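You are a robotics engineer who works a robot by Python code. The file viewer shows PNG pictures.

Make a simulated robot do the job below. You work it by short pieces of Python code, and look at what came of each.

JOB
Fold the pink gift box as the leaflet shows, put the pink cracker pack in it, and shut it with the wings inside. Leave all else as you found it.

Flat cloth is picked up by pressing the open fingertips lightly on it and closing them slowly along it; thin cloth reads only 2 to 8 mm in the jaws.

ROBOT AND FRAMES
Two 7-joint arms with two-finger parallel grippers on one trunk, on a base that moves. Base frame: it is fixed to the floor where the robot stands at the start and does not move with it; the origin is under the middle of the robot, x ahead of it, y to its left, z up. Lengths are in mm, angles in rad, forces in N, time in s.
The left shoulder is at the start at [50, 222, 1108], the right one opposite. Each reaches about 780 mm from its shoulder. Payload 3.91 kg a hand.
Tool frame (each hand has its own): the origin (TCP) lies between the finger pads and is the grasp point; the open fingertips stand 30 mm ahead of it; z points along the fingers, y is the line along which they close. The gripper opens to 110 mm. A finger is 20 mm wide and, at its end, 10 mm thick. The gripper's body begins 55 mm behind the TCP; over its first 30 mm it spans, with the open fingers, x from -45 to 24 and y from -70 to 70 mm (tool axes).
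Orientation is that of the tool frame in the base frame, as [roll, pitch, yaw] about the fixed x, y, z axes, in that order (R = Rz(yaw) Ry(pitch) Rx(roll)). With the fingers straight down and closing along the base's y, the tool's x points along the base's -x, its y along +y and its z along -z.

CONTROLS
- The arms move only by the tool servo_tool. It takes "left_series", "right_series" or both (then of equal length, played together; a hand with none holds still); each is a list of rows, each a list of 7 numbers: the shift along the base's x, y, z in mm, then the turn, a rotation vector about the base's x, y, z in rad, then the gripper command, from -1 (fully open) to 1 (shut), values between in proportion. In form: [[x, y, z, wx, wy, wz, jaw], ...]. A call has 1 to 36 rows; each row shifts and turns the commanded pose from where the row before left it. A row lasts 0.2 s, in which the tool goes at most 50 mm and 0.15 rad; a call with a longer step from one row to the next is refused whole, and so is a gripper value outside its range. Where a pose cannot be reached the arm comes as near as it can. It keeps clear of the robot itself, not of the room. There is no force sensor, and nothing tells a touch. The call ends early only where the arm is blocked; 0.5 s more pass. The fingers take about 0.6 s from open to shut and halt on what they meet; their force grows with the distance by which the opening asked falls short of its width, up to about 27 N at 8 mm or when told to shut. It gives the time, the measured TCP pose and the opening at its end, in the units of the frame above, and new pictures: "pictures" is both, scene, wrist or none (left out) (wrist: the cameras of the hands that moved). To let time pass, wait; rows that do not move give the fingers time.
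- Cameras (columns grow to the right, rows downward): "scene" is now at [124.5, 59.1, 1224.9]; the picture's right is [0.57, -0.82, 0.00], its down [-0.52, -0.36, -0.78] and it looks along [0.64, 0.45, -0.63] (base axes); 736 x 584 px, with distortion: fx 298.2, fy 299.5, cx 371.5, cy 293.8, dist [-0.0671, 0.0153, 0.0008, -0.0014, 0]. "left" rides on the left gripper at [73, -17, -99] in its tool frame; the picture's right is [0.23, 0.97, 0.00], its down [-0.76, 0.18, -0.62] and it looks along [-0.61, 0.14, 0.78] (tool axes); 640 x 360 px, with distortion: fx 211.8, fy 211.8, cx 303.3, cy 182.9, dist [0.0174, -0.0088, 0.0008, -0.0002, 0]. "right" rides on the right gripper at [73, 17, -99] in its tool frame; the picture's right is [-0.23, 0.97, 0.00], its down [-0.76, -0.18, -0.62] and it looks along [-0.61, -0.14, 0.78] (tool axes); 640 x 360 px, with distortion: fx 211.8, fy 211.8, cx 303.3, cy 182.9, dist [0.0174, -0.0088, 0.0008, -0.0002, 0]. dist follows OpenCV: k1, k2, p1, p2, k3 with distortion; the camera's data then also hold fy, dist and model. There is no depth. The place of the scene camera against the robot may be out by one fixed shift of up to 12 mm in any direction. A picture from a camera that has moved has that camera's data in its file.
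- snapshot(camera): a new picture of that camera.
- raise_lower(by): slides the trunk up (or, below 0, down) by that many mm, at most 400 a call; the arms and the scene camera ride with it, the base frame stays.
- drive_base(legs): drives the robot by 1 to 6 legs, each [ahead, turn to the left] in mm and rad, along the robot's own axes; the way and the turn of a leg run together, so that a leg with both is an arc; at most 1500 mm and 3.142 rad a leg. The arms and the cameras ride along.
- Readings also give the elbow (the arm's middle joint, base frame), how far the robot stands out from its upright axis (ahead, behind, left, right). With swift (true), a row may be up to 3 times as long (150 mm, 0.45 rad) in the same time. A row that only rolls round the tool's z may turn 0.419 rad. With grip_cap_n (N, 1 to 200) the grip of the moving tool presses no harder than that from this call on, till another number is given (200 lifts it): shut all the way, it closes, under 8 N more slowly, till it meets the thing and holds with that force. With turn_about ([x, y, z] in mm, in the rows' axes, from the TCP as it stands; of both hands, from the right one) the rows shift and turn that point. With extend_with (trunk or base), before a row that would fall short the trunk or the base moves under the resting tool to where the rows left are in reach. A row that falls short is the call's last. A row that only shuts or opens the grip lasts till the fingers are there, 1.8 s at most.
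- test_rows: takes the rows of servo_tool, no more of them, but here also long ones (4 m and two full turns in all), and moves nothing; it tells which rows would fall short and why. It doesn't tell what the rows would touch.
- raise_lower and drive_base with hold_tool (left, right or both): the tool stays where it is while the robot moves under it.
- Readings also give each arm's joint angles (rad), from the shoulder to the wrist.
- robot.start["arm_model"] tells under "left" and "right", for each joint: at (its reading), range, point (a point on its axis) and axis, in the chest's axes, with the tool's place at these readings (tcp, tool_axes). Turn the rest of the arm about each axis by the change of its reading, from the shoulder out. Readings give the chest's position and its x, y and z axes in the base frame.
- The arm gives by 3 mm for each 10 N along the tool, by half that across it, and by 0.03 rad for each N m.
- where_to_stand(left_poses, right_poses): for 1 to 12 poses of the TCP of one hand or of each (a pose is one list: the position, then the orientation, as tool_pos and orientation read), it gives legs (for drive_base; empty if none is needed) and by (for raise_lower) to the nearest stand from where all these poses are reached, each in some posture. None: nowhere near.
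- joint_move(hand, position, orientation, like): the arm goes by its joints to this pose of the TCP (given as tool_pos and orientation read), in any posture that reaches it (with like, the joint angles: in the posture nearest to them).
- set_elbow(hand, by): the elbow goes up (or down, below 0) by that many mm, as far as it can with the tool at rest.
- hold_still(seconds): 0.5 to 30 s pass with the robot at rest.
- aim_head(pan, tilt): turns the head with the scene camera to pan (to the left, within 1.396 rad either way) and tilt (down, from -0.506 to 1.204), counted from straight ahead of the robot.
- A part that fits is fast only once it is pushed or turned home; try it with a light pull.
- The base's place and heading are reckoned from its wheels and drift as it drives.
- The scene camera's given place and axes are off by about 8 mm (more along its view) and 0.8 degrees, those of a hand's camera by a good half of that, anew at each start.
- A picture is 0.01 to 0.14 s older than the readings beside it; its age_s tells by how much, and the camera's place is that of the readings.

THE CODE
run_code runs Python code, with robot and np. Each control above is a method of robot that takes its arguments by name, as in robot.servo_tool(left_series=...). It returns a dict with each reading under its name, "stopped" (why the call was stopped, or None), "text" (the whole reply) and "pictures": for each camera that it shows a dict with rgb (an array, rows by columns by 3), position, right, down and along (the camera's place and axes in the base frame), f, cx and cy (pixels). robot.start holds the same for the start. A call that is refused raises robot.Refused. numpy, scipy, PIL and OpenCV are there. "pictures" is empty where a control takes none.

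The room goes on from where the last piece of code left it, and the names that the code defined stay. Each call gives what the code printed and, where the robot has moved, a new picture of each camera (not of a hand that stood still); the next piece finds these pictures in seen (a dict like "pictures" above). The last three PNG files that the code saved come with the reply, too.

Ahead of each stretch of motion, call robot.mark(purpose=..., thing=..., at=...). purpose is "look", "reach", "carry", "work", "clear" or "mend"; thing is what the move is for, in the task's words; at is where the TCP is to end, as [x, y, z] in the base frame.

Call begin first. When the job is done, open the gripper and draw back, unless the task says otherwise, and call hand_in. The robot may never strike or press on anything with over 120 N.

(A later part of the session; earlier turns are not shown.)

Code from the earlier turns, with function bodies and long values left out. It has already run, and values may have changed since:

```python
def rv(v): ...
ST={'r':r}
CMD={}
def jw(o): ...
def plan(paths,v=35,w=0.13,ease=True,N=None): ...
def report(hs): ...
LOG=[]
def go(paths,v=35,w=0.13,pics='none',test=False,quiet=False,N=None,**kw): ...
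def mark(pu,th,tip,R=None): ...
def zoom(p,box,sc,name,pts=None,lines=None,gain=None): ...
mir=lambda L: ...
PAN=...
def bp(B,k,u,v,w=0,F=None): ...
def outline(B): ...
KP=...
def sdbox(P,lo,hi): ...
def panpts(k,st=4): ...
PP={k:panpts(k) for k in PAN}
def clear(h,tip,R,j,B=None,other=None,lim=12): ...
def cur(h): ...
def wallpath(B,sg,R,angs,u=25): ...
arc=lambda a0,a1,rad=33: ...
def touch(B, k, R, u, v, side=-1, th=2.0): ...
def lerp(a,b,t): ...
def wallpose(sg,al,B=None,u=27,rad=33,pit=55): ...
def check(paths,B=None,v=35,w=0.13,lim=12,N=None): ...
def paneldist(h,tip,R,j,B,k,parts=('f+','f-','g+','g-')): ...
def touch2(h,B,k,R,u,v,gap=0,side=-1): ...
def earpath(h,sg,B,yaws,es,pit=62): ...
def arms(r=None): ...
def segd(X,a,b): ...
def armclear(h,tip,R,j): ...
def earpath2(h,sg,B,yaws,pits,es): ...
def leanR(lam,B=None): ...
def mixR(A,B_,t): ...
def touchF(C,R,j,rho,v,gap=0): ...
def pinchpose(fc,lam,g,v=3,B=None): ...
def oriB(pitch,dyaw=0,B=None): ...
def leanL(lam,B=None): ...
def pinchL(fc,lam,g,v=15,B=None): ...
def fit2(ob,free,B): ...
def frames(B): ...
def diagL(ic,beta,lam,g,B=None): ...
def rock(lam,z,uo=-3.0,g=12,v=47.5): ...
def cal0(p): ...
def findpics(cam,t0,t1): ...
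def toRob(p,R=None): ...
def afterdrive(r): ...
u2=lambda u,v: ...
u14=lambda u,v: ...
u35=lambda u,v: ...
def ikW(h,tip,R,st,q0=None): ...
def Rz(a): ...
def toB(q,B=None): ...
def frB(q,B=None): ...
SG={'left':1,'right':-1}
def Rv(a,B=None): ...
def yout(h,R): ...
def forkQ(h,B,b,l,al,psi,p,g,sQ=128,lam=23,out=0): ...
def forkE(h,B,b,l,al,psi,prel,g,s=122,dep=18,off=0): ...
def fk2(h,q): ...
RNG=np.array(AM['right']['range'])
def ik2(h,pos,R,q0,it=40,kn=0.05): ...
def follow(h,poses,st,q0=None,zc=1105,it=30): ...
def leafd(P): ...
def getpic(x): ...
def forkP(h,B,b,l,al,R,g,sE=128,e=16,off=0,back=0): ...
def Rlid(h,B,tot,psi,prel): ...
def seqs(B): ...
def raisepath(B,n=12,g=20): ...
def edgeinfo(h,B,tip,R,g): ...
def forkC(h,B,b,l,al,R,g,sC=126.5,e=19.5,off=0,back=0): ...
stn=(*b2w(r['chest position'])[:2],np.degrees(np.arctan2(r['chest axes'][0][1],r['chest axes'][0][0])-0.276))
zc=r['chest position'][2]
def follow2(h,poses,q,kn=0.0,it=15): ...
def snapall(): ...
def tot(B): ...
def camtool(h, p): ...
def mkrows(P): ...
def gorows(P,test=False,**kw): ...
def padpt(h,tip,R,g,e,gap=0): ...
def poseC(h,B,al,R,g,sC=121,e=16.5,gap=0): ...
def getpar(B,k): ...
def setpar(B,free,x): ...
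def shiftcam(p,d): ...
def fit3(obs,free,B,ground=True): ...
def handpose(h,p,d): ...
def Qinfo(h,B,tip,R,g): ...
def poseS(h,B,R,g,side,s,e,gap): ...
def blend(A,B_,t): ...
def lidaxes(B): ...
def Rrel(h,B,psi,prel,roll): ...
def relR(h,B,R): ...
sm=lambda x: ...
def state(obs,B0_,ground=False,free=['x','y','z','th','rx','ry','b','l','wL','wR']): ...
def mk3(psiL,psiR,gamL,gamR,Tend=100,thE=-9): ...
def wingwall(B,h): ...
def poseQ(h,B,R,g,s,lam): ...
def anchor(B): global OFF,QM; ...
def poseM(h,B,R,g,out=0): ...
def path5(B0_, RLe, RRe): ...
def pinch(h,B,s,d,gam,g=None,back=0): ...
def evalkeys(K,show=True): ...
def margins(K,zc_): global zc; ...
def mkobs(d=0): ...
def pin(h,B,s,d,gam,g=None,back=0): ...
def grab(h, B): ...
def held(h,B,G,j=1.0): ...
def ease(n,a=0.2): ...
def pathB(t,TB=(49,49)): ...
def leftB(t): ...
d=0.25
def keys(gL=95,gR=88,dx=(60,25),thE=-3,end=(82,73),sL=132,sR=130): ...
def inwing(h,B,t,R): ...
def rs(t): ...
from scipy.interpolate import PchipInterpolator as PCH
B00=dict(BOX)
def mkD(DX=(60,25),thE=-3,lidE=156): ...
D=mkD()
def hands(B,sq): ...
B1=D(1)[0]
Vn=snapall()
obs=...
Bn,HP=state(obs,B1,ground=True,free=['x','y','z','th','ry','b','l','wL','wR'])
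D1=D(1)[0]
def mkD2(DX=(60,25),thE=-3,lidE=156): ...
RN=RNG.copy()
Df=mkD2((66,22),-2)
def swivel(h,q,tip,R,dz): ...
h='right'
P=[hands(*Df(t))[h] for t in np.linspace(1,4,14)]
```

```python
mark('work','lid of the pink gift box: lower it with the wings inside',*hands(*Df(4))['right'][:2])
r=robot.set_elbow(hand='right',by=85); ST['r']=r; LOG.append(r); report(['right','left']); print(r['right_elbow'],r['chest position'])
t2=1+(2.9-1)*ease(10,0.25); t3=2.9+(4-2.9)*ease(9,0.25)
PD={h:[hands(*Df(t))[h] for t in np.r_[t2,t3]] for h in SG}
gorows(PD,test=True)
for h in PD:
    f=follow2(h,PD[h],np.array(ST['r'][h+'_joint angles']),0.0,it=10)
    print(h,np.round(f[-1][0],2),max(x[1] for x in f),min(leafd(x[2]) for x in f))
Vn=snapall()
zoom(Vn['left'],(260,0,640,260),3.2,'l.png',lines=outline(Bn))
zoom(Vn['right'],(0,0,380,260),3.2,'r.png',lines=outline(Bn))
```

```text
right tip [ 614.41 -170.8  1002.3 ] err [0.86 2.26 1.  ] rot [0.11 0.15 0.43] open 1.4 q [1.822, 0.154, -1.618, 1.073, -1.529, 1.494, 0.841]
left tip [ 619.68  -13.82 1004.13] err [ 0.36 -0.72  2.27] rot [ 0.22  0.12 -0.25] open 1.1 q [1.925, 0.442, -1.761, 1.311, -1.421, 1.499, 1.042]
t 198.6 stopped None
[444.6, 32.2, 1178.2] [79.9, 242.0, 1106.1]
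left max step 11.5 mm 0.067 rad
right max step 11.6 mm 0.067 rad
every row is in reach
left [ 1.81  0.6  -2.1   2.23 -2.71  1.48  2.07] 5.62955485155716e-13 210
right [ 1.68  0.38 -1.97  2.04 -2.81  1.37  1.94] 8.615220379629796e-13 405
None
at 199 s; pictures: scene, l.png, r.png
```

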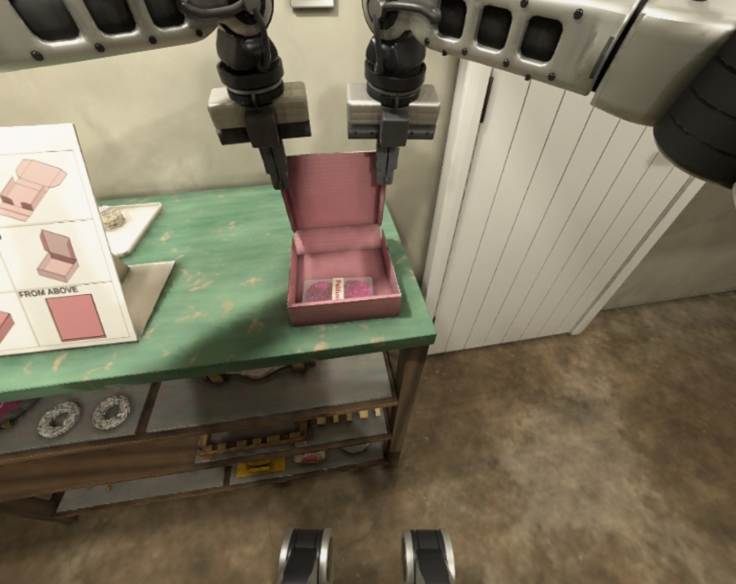

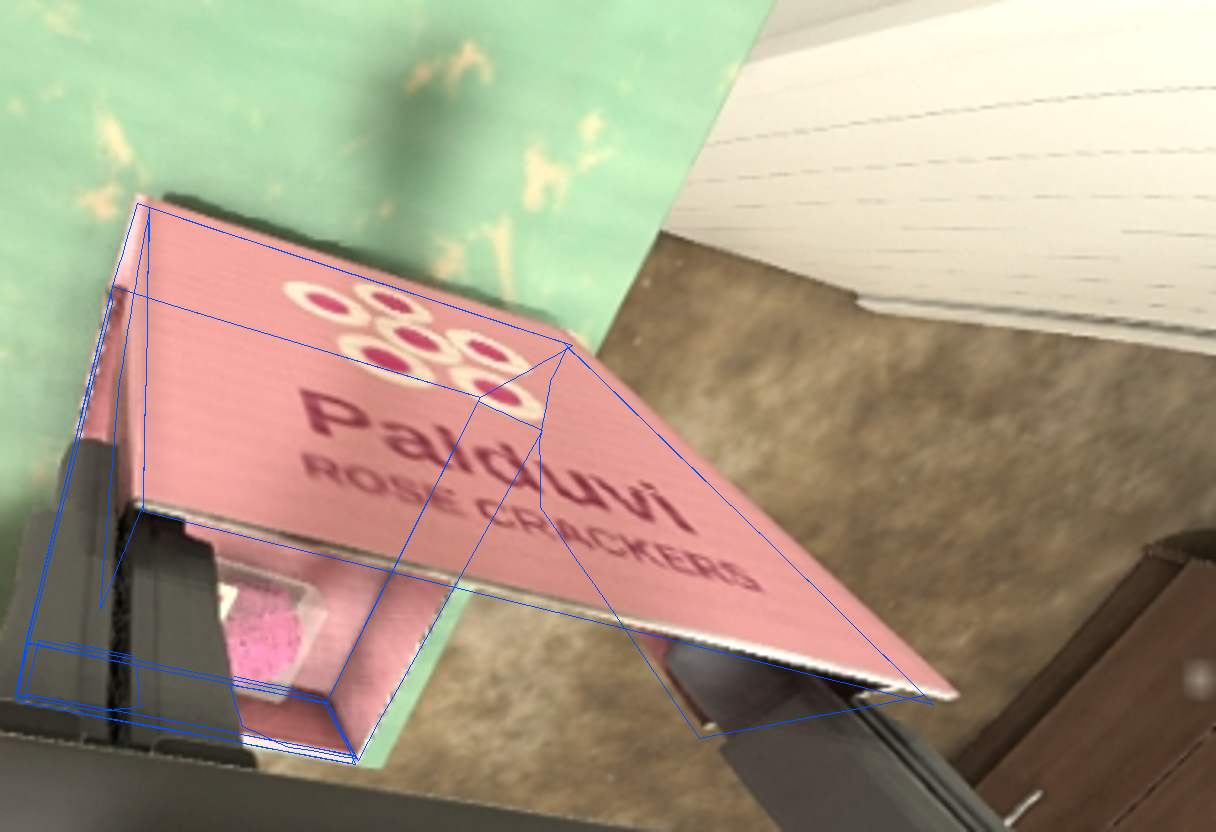

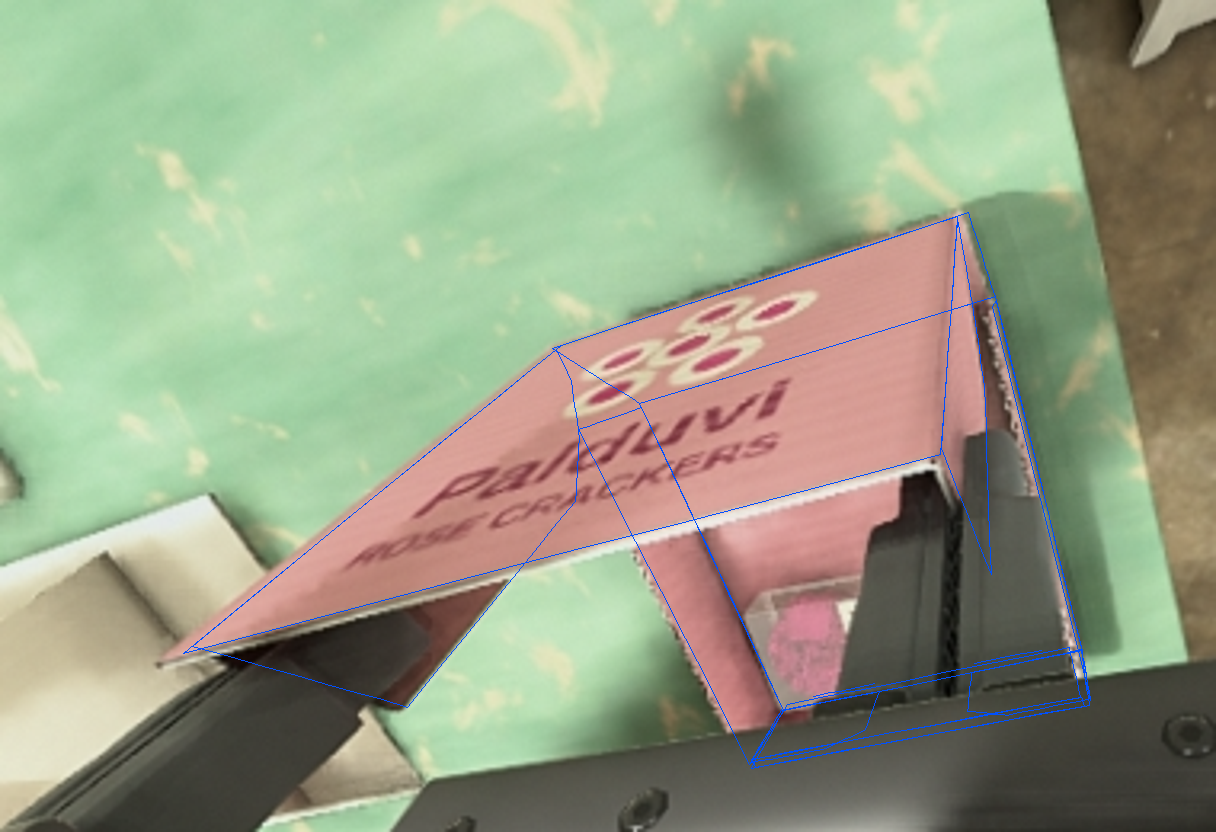

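```python
P2={h:[hands(*Df(t))[h] for t in t2] for h in SG}
gorows(P2)
B2=Df(2.9)[0]
Vn=snapall()
zoom(Vn['left'],(240,20,640,260),3,'l.png',lines=outline(B2))
zoom(Vn['right'],(0,20,400,260),3,'r.png',lines=outline(B2))
zoom(Vn['scene'],(255,145,425,325),6,'s.png',lines=outline(B2))
```

```text
left tip [600.55  -1.33 970.29] err [-0.09 -0.38  0.55] rot [ 0.14 -0.07 -0.16] open 1.1 q [1.963, 0.637, -1.913, 1.916, -1.988, 1.26, 1.564]
right tip [ 594.62 -158.46  968.51] err [ 0.66  2.56 -0.59] rot [-0.3   0.    0.05] open 1.4 q [1.841, 0.344, -1.798, 1.719, -2.058, 1.201, 1.452]
t 201.1 stopped None
None
at 201 s; pictures: scene, right, left, l.png, r.png, s.png
```

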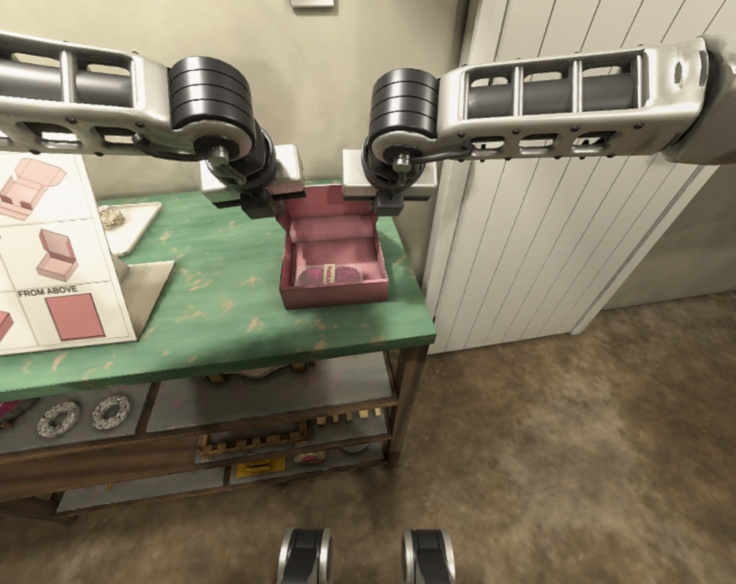

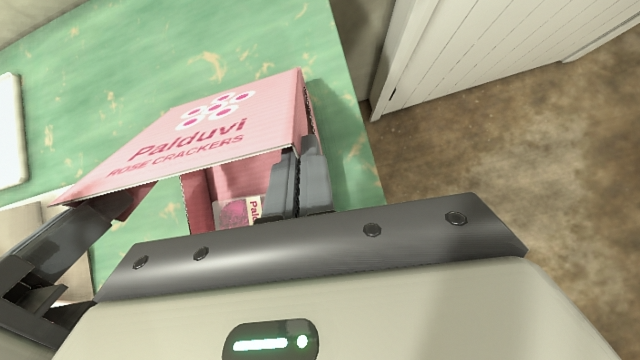

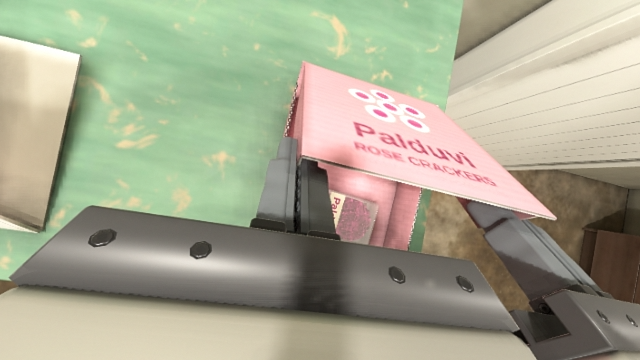

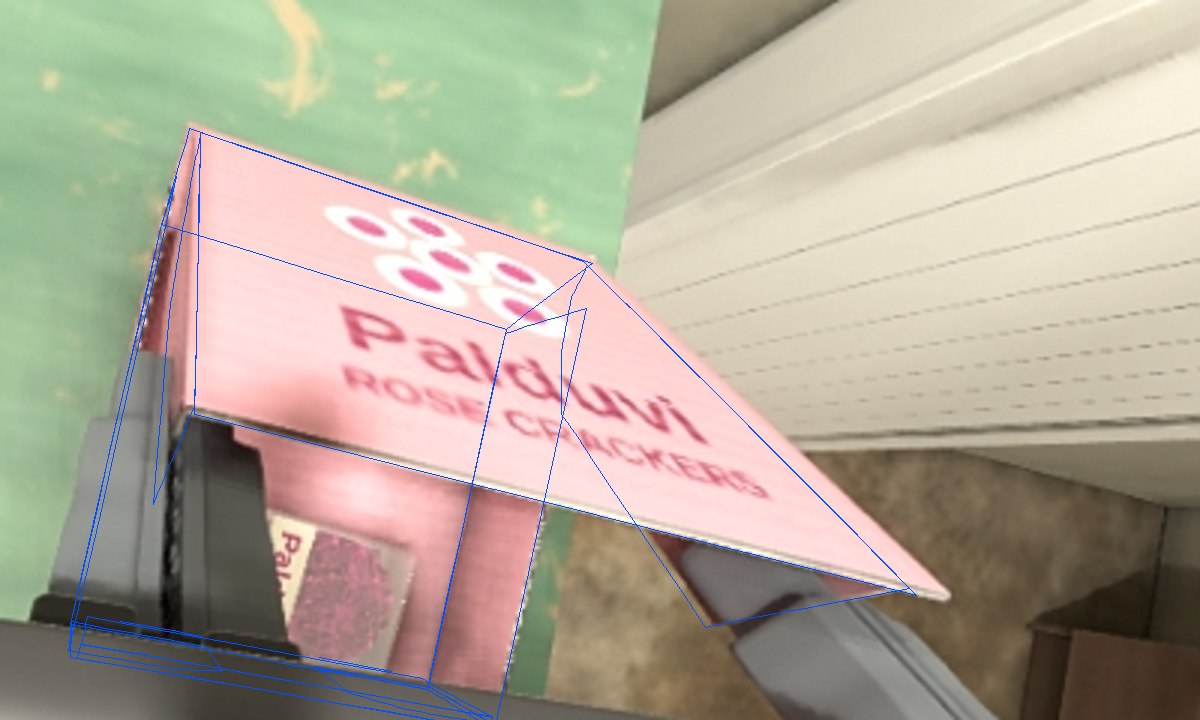

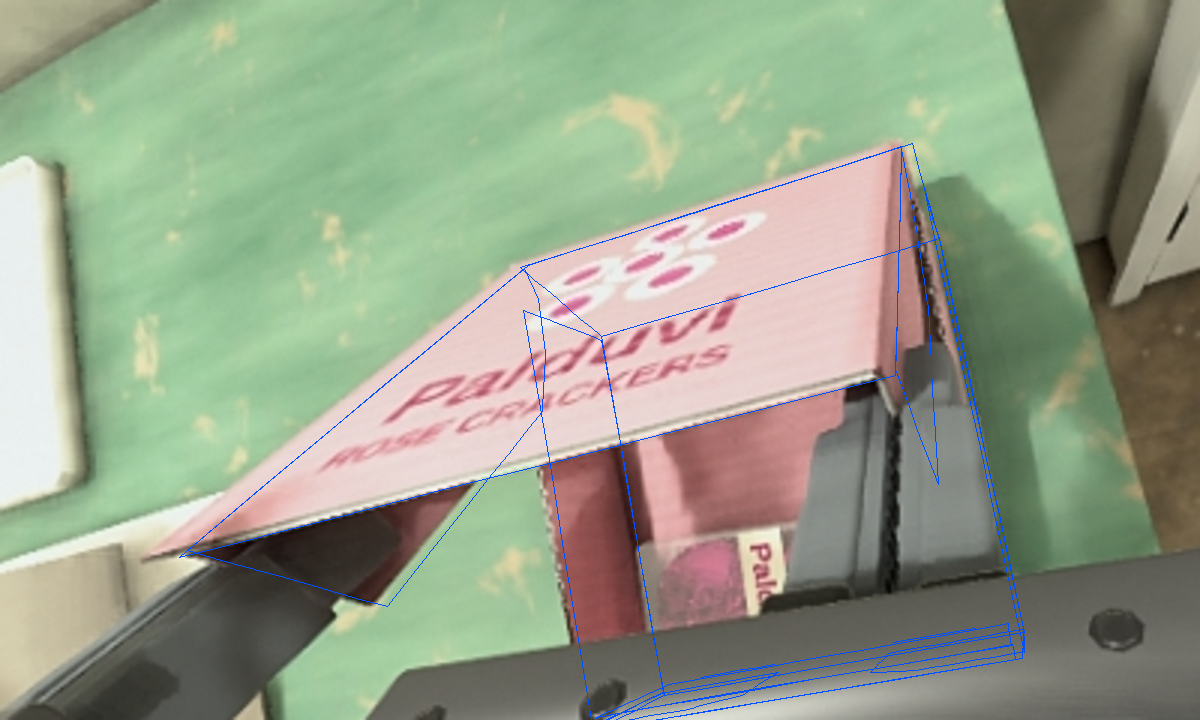

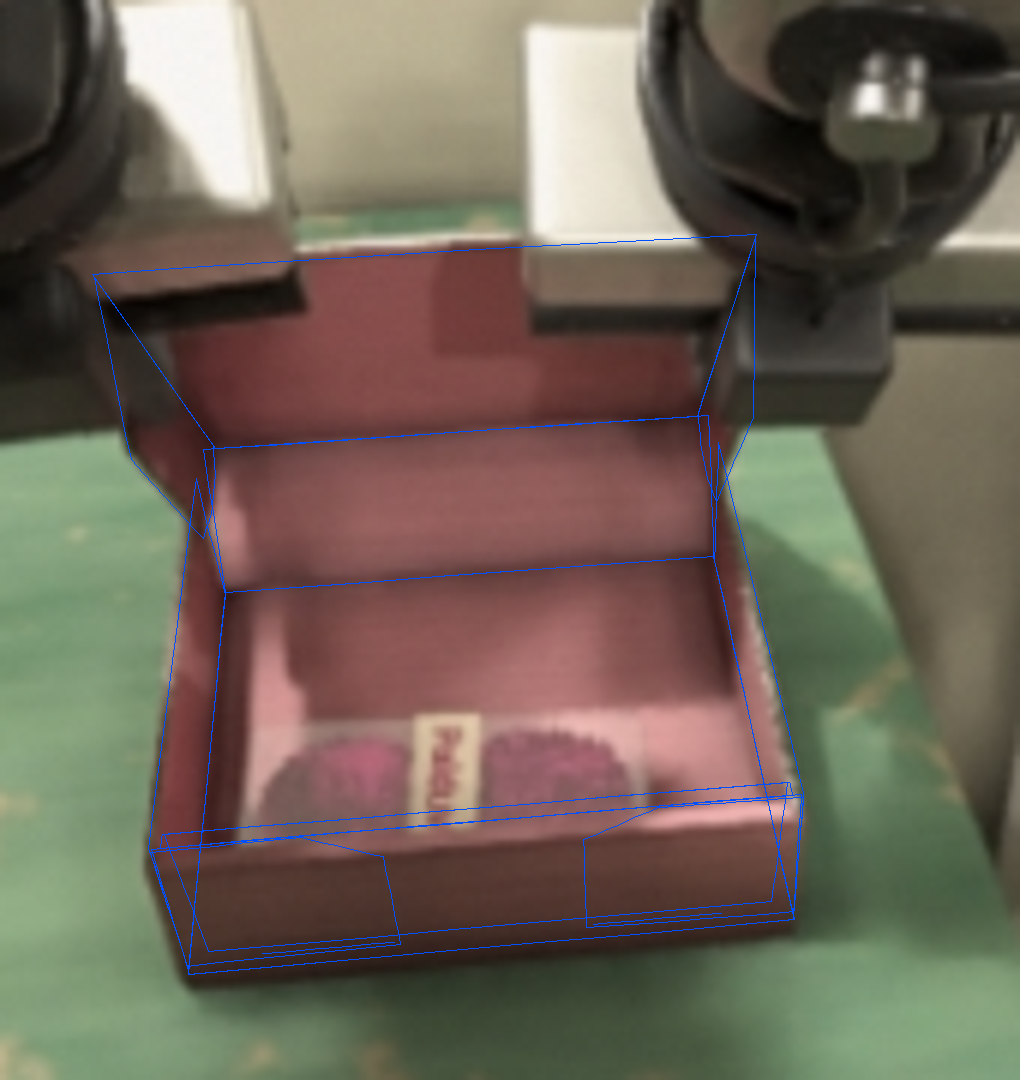

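```python
zoom(Vn['left'],(265,50,345,170),9,'l.png')
zoom(Vn['right'],(265,55,345,175),9,'r.png')
zoom(Vn['scene'],(270,180,400,315),8,'s.png',gain=(20,200))
```

```text
at 201 s; pictures: l.png, r.png, s.png
```

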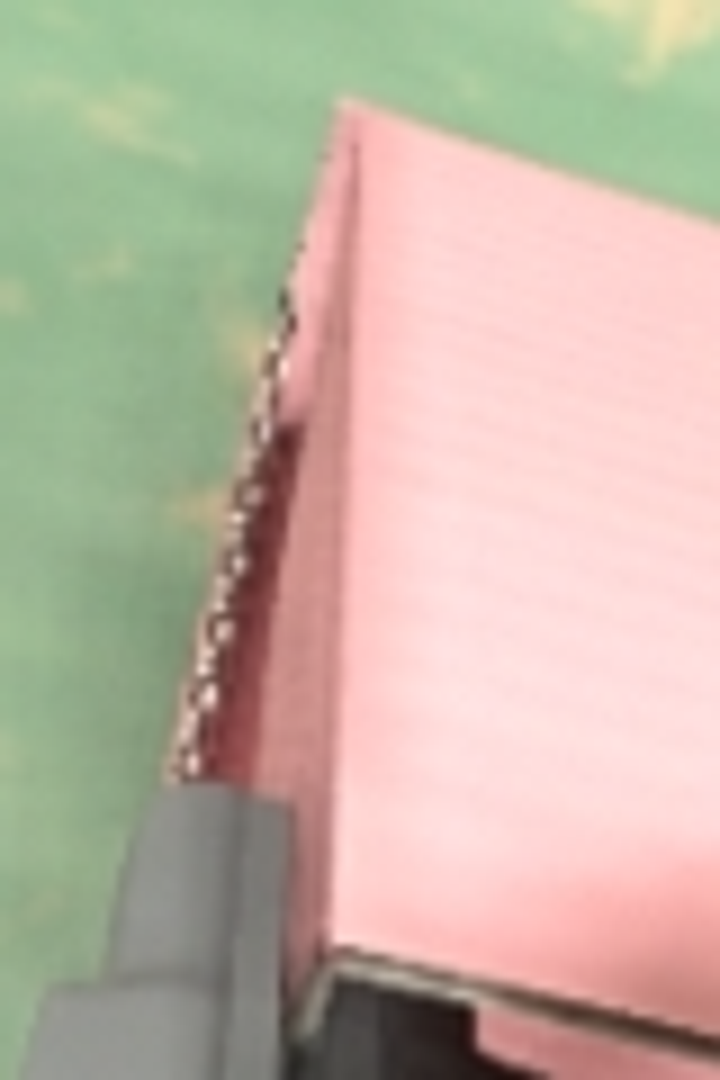

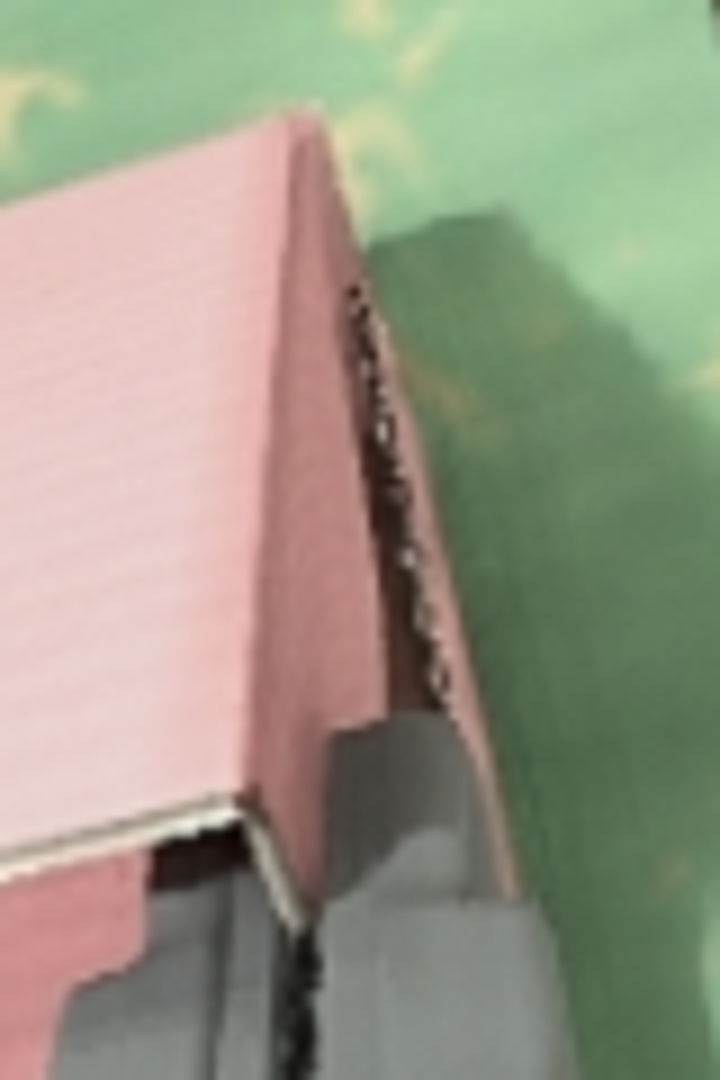

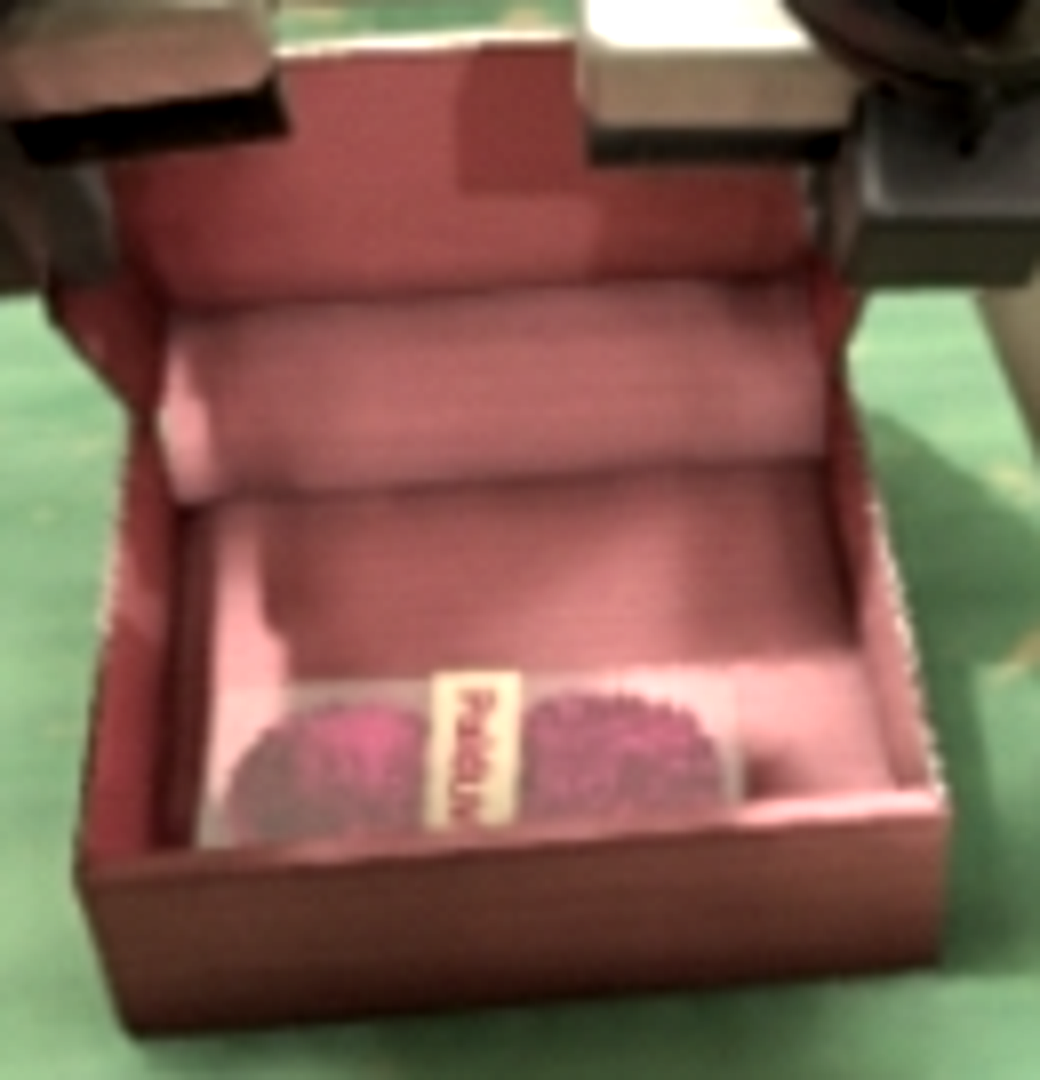

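```python
obs=[('right',Vn['right'],(0-d,20-d),3,{'wL':(372,604),'lBL':(143,559),'lBR':(876,377),'bTR':(903,139),'bTL':(516,264),'sRB':(914,200)}),
 ('left',Vn['left'],(240-d,20-d),3,{'lBL':(186,412),'bTL':(188,123),'lBR':(950,598),'bTR':(595,256),'wR':(710,626),'sLB':(170,188)}),
 ('scene',Vn['scene'],(270-d,180-d),8,{'fTL':(76,882),'fTR':(947,808),'cL':(130,1038),'cR':(938,962),'bBL':(178,507),'bBR':(832,458)})]
Bn,HP=state(obs,B2,ground=True,free=['x','y','z','th','ry','b','l','wL','wR'])
for h in HP: print(h,inwing(h,Bn,*HP[h]))
print(B2); print(bp(Bn,'l',222,0),bp(B2,'l',222,0),wingwall(Bn,'left'),wingwall(Bn,'right'))
```

```text
{'x': '510.1±1.2', 'y': '-75.3±1.0', 'z': '842.1±0.5', 'th': '-2.0±0.2', 'ry': '-2.1±0.3', 'b': '60.8±1.3', 'l': '70.3±1.4', 'wL': '92.7±1.7', 'wR': '94.4±1.7'} rms 0.59
{'left': [0.1, 0.2, -0.2], 'right': [-0.2, -1.0, 1.4], 'scene': [0.0, 0.3, 0.3]}
left [0.2 0.1 0.4] {-10: [60.4, -70.9, -2.7], 0: [-61.9, -192.9, -3.1], 10: [-184.3, -314.8, -3.5]} {'s': 129.5, 'lam': 14.9, 'w': 1.2} [ 174.3   85.3 -177.6]
right [0.4 1.6 0.8] {-10: [-44.9, -176.1, 2.8], 0: [-384.7, -515.7, 3.5], 10: [-724.4, -855.3, 4.2]} {'s': 130.5, 'lam': 15.5, 'w': -3.0} [-179.2   88.3 -176. ]
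{'cL': [513.0, 10.0, 842.0], 'cR': [507.0, -160.0, 842.0], 'bBL': [684.0, 3.0, 848.0], 'bBR': [678.0, -166.0, 848.0]} lid 133.1
left {'s': np.float64(130.3), 'd': np.float64(24.9), 'w': np.float64(1.8), 'tilt': [0.2, -0.7]}
right {'s': np.float64(130.8), 'd': np.float64(25.5), 'w': np.float64(-2.5), 'tilt': [0.1, 1.2]}
{'o': array([514.51, -77.37, 843.59]), 'th': np.float64(-1.9994417861494365), 'sL': 89, 'sR': 89, 'eL': 90, 'eR': 90, 'f': 90, 't1': -8, 't2': -6, 'b': np.float64(70.1302962184874), 'l': np.float64(63.3302962184874), 'wL': np.float64(93.0), 'wR': np.float64(93.0), 'rx': 0, 'ry': 0, 'ps': 180}
[705.22 -82.07 891.93] [704.05 -83.99 889.67] (np.float64(2.2), None) (np.float64(2.2), None)
at 201 s; pictures: none, as the robot has not moved
```

```python
BOX=Bn; OFF={h:cur(h)[1]-HP[h][0] for h in HP}; print(OFF)
OFFm=0.5*(OFF['left']+OFF['right'])
def lidmove(B,dang,fwd,dz):
    # rigid motion of the lid: turn by dang about its hinge, then shift the hinge
    H=bp(B,'l',222,0); ax=Rz(B['th'])@np.array([0,-1.,0]); Rr=rv(ax*np.radians(dang)); sh=Rz(B['th'])@np.array([-fwd,0,dz])
    return lambda p:H+sh+Rr@(p-H),Rr
def handmove(h,B,dang,fwd,dz,c=None,off=None):
    f,Rr=lidmove(B,dang,fwd,dz); c=c or cur(h); off=OFFm if off is None else off
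    return (f(c[1]-off)+off,Rr@c[2],c[3])
ts=ease(11,0.25); dang=156.5-tot(BOX)
P3={h:[handmove(h,BOX,dang*t,21*min(1,1.1*t),-0.2*t) for t in ts] for h in SG}
f,Rr=lidmove(BOX,dang,21,-0.2)
B3=dict(BOX,ry=0,b=83,l=73.5); B3['o']=B3['o']+(f(bp(BOX,'l',222,0))-bp(B3,'l',222,0)); print(B3['o'],f(bp(BOX,'l',388,0)),bp(B3,'l',388,0),wingwall(B3,'left'))
for h in SG:
    k=P3[h][-1]; print(h,np.round(k[0]),clear(h,k[0]-OFF[h],k[1],0.97,B3,None,30))
    ff=follow2(h,P3[h],np.array(ST['r'][h+'_joint angles']),0.0,it=10); print(np.round(ff[-1][0],2),max(x[1] for x in ff),min(leafd(x[2]) for x in ff))
gorows(P3,test=True)
```

```text
{'left': array([-0.21, -0.1 , -0.41]), 'right': array([-0.4 , -1.65, -0.83])}
[505.37 -75.09 843.09] [532.09 -76.02 957.92] [532.09 -76.02 957.92] (np.float64(-15.6), np.float64(2.4))
left [557.   1. 921.] {'f+:sL': 23.3, 'f-:sL': 20.3, 'f+:l': 12.3, 'f-:l': 13.0, 'g+:l': 9.7, 'g-:l': 10.9, 'f+:wL': 2.4, 'f-:wL': -3.1, 'g+:wL': 2.3, 'g-:wL': -2.8}
[ 1.79  0.59 -2.12  2.25 -2.75  1.51  2.12] 6.232106691857533e-13 213
right [ 551. -159.  920.] {'f+:l': 15.1, 'f-:l': 14.4, 'g+:l': 13.7, 'g-:l': 12.5, 'f+:sR': 19.7, 'f-:sR': 21.2, 'g+:sR': 29.0, 'f+:wR': 1.1, 'f-:wR': -1.8, 'g+:wR': 1.1, 'g-:wR': -1.6}
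[ 1.68  0.37 -2.01  2.07 -2.84  1.4   1.99] 1.0682126347415902e-12 407
left max step 9.8 mm 0.049 rad
right max step 9.8 mm 0.049 rad
every row is in reach
at 201 s; pictures: scene
```

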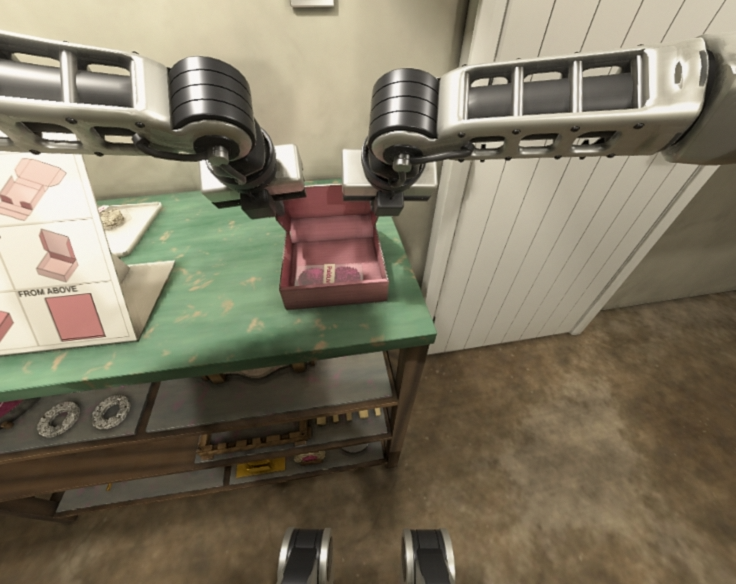

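```python
mark('work','lid of the pink gift box: lower it with the wings inside',*P3['right'][-1][:2])
gorows(P3)
Vn=snapall()
zoom(Vn['left'],(240,20,640,260),3,'l.png')
zoom(Vn['right'],(0,20,400,260),3,'r.png')
zoom(Vn['scene'],(255,175,425,325),6,'s.png',lines=outline(B3))
```

```text
left tip [557.57  -0.1  920.36] err [ 0.33 -0.58 -0.09] rot [ 0.02  0.27 -0.17] open 1.1 q [1.787, 0.595, -2.112, 2.251, -2.744, 1.513, 2.107]
right tip [ 551.26 -157.4   920.33] err [0.31 1.95 0.86] rot [-0.13  0.22  0.2 ] open 1.4 q [1.669, 0.365, -2.002, 2.061, -2.838, 1.4, 1.983]
t 203.7 stopped None
None
at 204 s; pictures: scene, right, left, l.png, r.png, s.png
```

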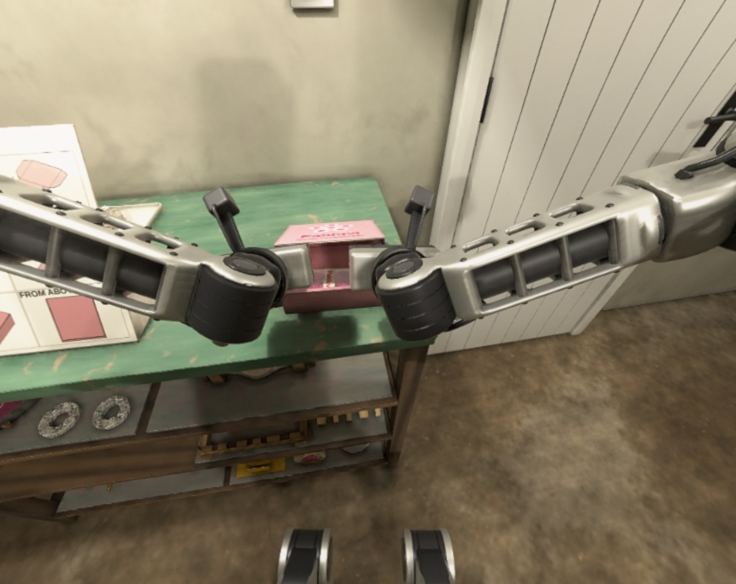

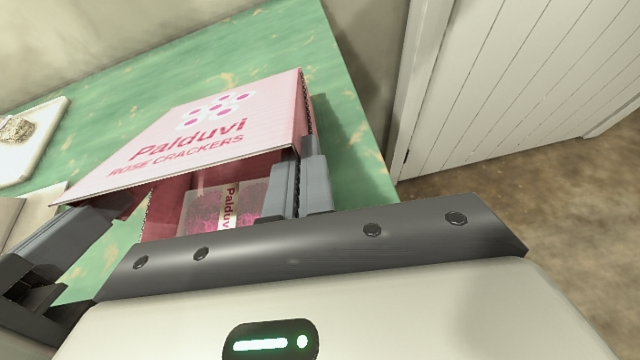

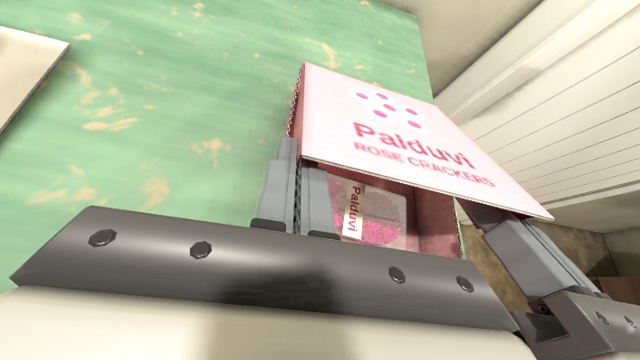

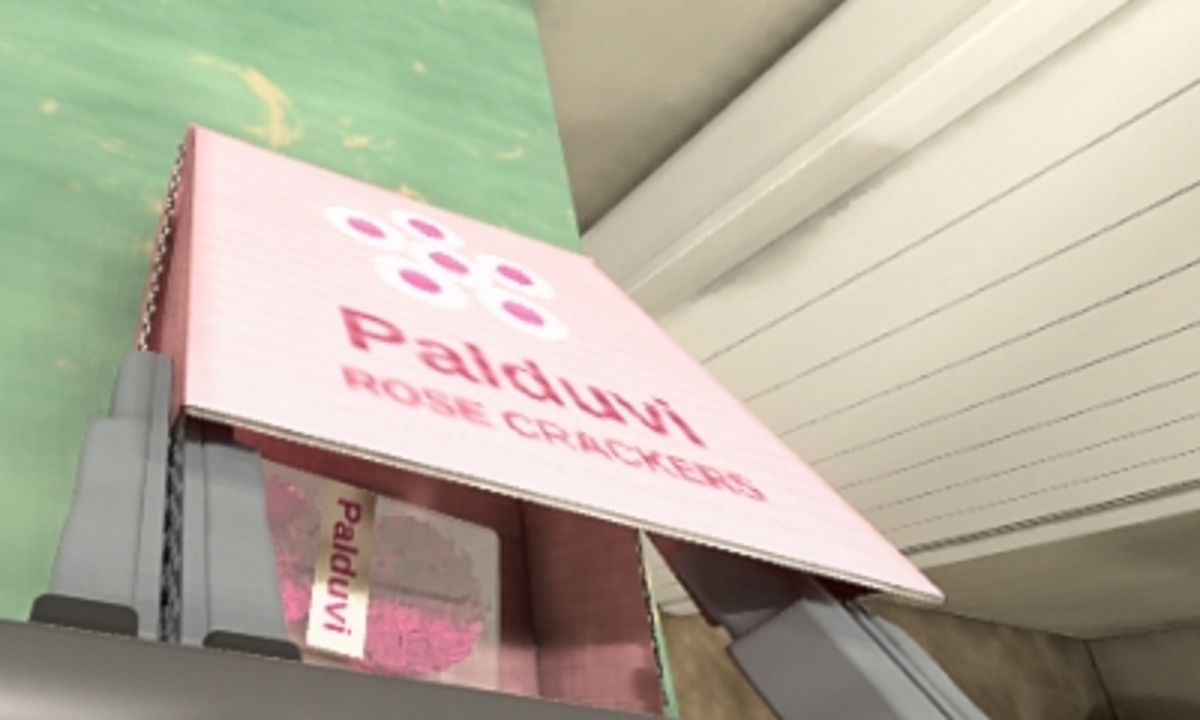

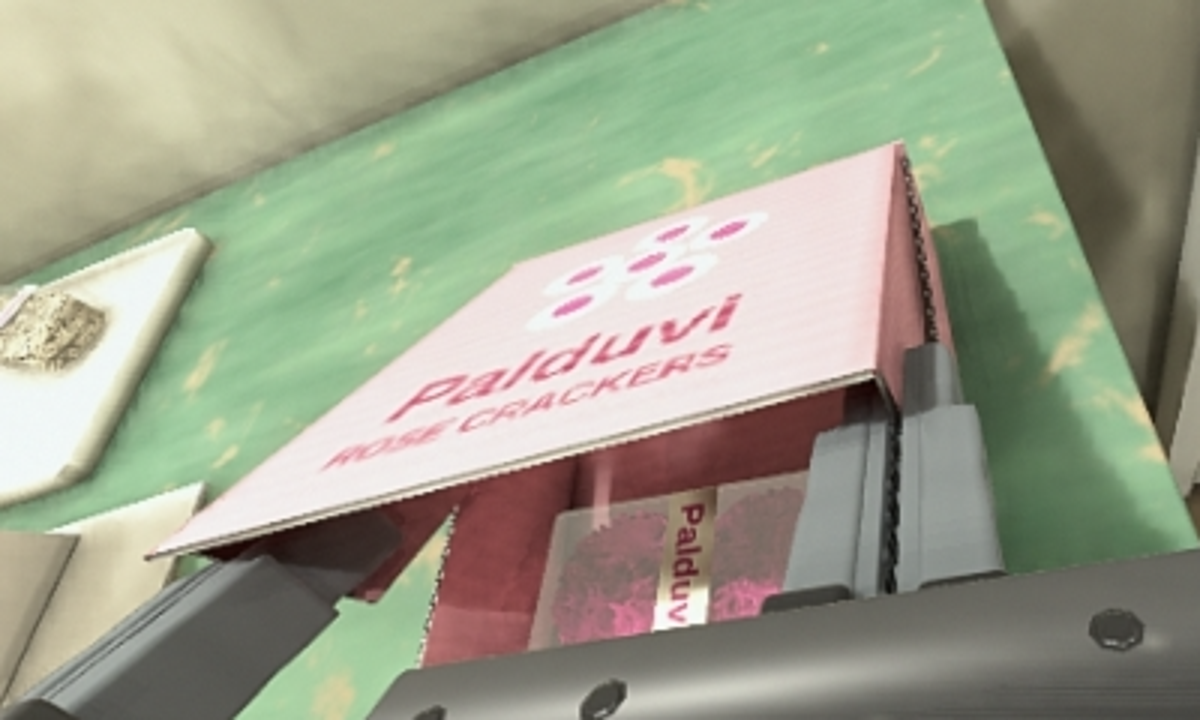

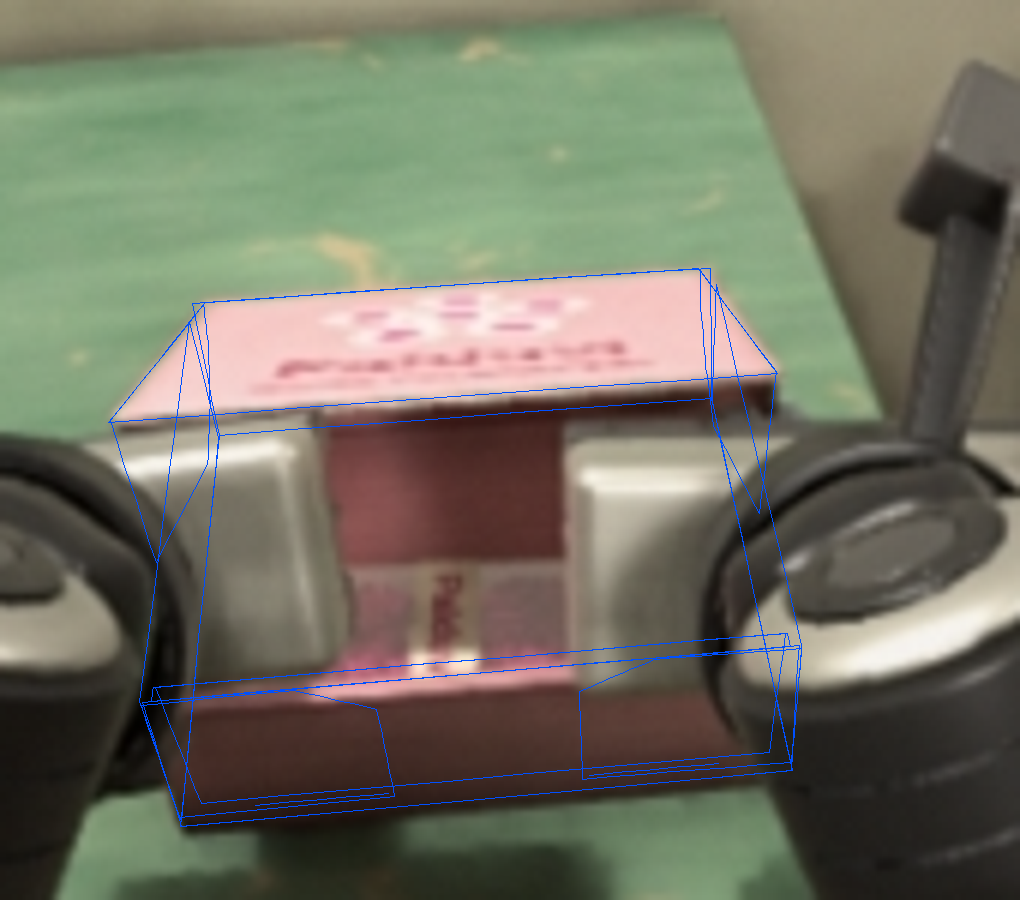

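```python
zoom(Vn['left'],(240,20,640,260),3,'l.png',lines=outline(B3))
zoom(Vn['right'],(0,20,400,260),3,'r.png',lines=outline(B3))
KP['wallL']=('sL',0,131.7)
obs=[('right',Vn['right'],(0-d,20-d),3,{'wL':(372,603),'lBL':(146,557),'lBR':(877,376),'bTR':(903,139),'bTL':(516,264),'sRB':(905,157)}),
 ('left',Vn['left'],(240-d,20-d),3,{'lBL':(186,413),'bTL':(190,124),'lBR':(945,600),'bTR':(593,256),'wR':(711,625),'sLB':(184,143)}),
 ('scene',Vn['scene'],(255-d,175-d),6,{'cL':(186,836),'lBL':(110,426),'lBR':(778,378),'bTL':(194,300),'bTR':(708,265)})]
Bn,HP=state(obs,B3,ground=True,free=['x','y','z','th','ry','b','l','wL','wR'])
for h in HP: print(h,inwing(h,Bn,*HP[h]))
print(bp(Bn,'l',222,0),wingwall(Bn,'left'),wingwall(Bn,'right'))
```

```text
{'x': '503.4±1.5', 'y': '-76.0±1.0', 'z': '842.1±0.5', 'th': '-2.0±0.2', 'ry': '-0.3±0.4', 'b': '78.6±1.5', 'l': '77.6±1.6', 'wL': '91.5±1.7', 'wR': '92.5±1.7'} rms 0.70
{'left': [-0.4, 1.0, -0.9], 'right': [0.3, -1.0, 1.4], 'scene': [0.0, 0.0, 0.5]}
left [-0.   0.8 -1.2] {-10: [83.0, -49.8, -1.8], 0: [-29.6, -162.0, -2.4], 10: [-142.2, -274.1, -2.9]} {'s': 130.8, 'lam': 16.3, 'w': -0.2} [ 173.6   84.9 -177.1]
right [0.7 1.  2.2] {-10: [-68.2, -201.4, 0.5], 0: [-370.0, -503.0, -0.0], 10: [-671.7, -804.6, -0.5]} {'s': 132.4, 'lam': 14.1, 'w': -2.1} [174.   88.1 177.3]
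{'cL': [506.0, 9.0, 842.0], 'cR': [500.0, -161.0, 842.0], 'bBL': [678.0, 2.0, 843.0], 'bBR': [672.0, -166.0, 843.0]} lid 156.5
left {'s': np.float64(131.7), 'd': np.float64(26.2), 'w': np.float64(0.7), 'tilt': [0.3, -2.0]}
right {'s': np.float64(132.7), 'd': np.float64(24.0), 'w': np.float64(-1.3), 'tilt': [-0.1, -0.7]}
[685.74 -82.26 891.02] (np.float64(-15.3), np.float64(2.5)) (np.float64(-15.3), np.float64(2.6))
at 204 s; pictures: l.png, r.png
```

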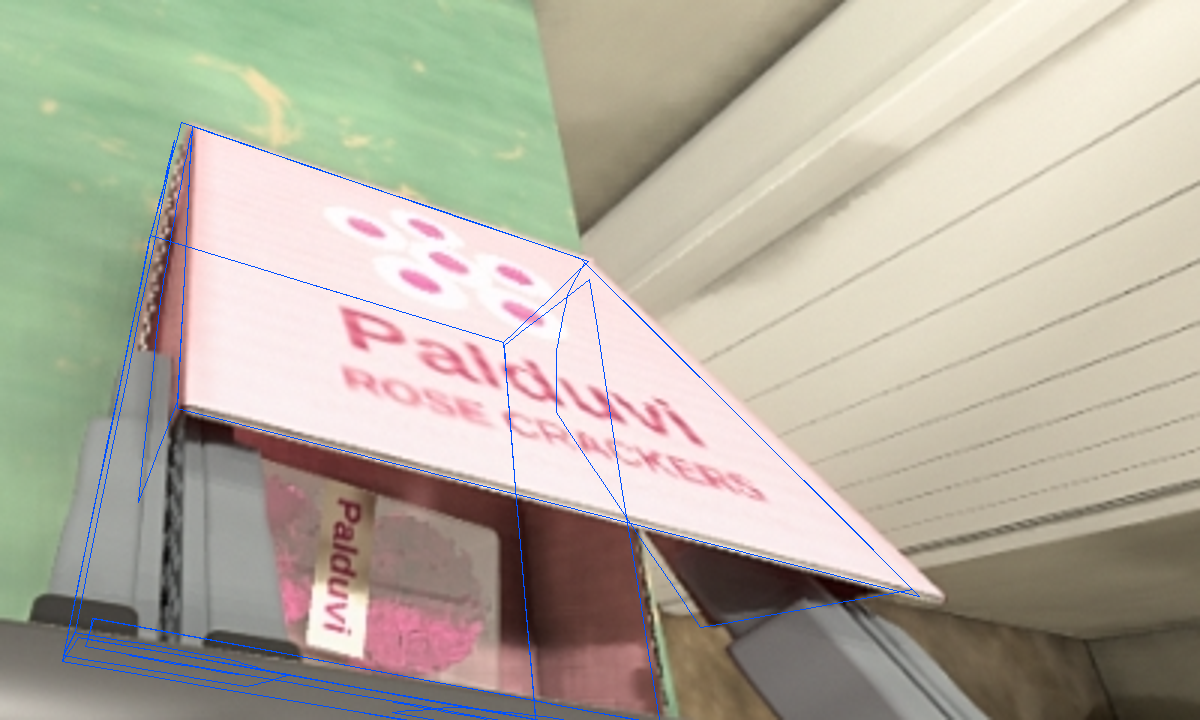

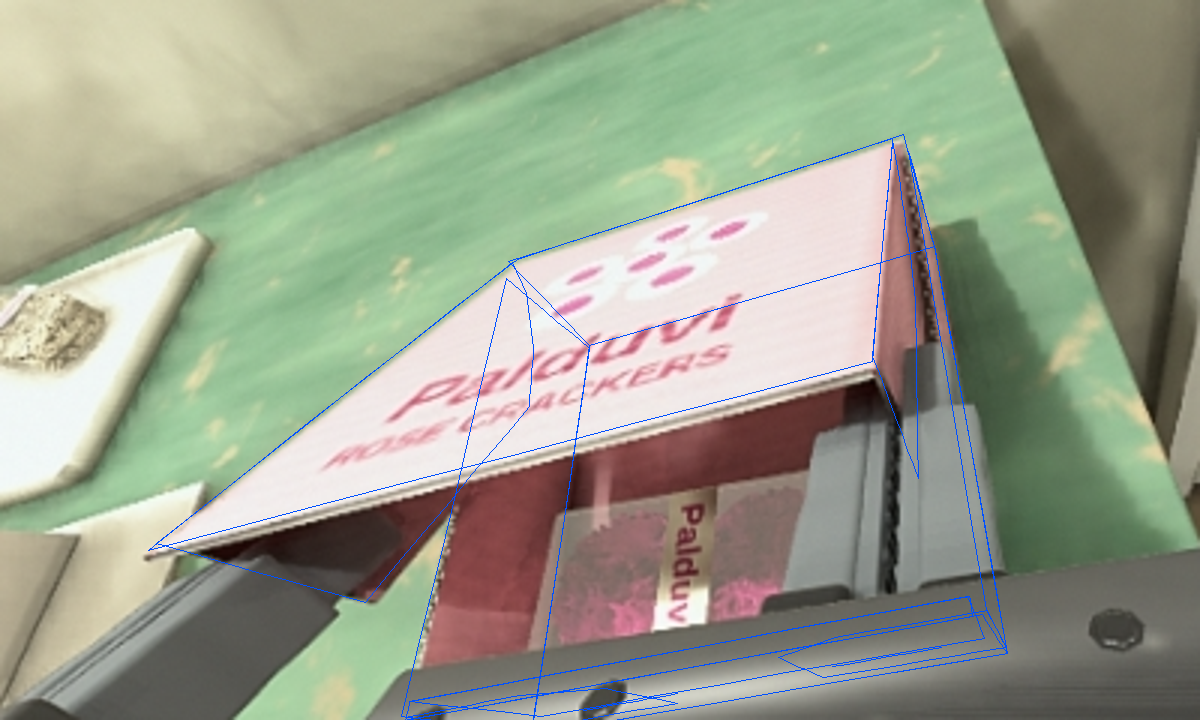

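```python
BOX=Bn; OFF={h:cur(h)[1]-HP[h][0] for h in HP}; print(OFF)
PAN['l']=[(222,80.5),(391.5,80.5),(391.5,-80.5),(222,-80.5)]
print(type(PP['l']),PP['l'].shape)
PP['l']=np.vstack([PP['l'],[[391.5,v,0,1] for v in np.linspace(-80.5,80.5,41)]])
def ontop(B,s,v,R,gap):
    # tip position so that the lowest corner of the shut fingertips is 'gap' above the lid's outer face at (s,v)
    F=frames(B)['l']; n=-F[:3,2]
    C=[a*R[:,0]+b_*R[:,1] for a in(-10,10) for b_ in(-10,10)]
    low=min(c@n for c in C)
    return bp(B,'l',222+s,v,-1.5)+n*(gap-low)
Rt=oriB(48,42,BOX); c=cur('right')
W0=(c[1],c[2],jw(16)); W1=(c[1]-52*c[2][:,2],c[2],jw(16))
Rm=mixR(c[2],Rt,0.35); W2=(bp(BOX,'l',222+196,-88,-2),Rm,jw(8))
Rm2=mixR(c[2],Rt,0.8); W3=(ontop(BOX,172,-62,Rm2,18),Rm2,1.0); W4=(ontop(BOX,135,-38,Rt,5),Rt,1.0)
CM=list(CMD['right']); CMD['right']=[CM[0],CM[1],jw(16)]
PE={'right':[W1,W2,W3,W4]}
print([np.round(w[0]) for w in PE['right']])
check(PE,BOX,v=22,lim=12)
go(PE,v=22,test=True)
rows,ends,poses=plan(PE,22,0.13)
ff=follow2('right',[(p+30*R.as_matrix()[:,2],R.as_matrix()) for p,R in zip(poses['right'][0],poses['right'][1])],np.array(ST['r']['right_joint angles']),0.0,it=10)
print(np.round([x[0][[3,4,5]] for x in ff],2).T)
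CMD['right']=CM
```

```text
{'left': array([ 0.04, -0.78,  1.16]), 'right': array([-0.69, -0.99, -2.21])}
<class 'numpy.ndarray'> (1974, 4)
[array([ 504., -158.,  942.]), array([ 504., -164.,  971.]), array([ 538., -139.,  988.]), array([ 568., -116.,  961.])]
1 right [ 541. -159.  924.] {'body:hand': 16.2, 'body2:hand': 26.0, 'g-:l': 11.9, 'f+:wR': 8.3, 'f-:wR': 5.4, 'g+:wR': 11.5, 'g-:wR': 9.1}
2 right [ 522. -158.  933.] {'body:hand': 16.5, 'body2:hand': 32.9, 'f+:wR': 10.3, 'f-:wR': 7.8}
3 right [ 504. -158.  943.] {'body:hand': 25.8, 'body2:hand': 36.0}
4 right [ 504. -161.  955.] {'body:hand': 39.2}
10 right [ 561. -122.  967.] {'f+:l': 10.2, 'f-:l': 7.5}
11 right [ 568. -116.  961.] {'f+:l': 7.4, 'f-:l': 4.6}
11 every row is in reach
[[ 2.07  2.11  2.18  2.26  2.29  2.3   2.24  2.15  2.04  1.93  1.82  1.76]
 [-2.84 -2.83 -2.82 -2.79 -2.71 -2.6  -2.47 -2.29 -2.06 -1.87 -1.7  -1.61]
 [ 1.4   1.43  1.5   1.54  1.37  1.2   1.02  0.86  0.71  0.62  0.57  0.57]]
at 204 s; pictures: scene
```

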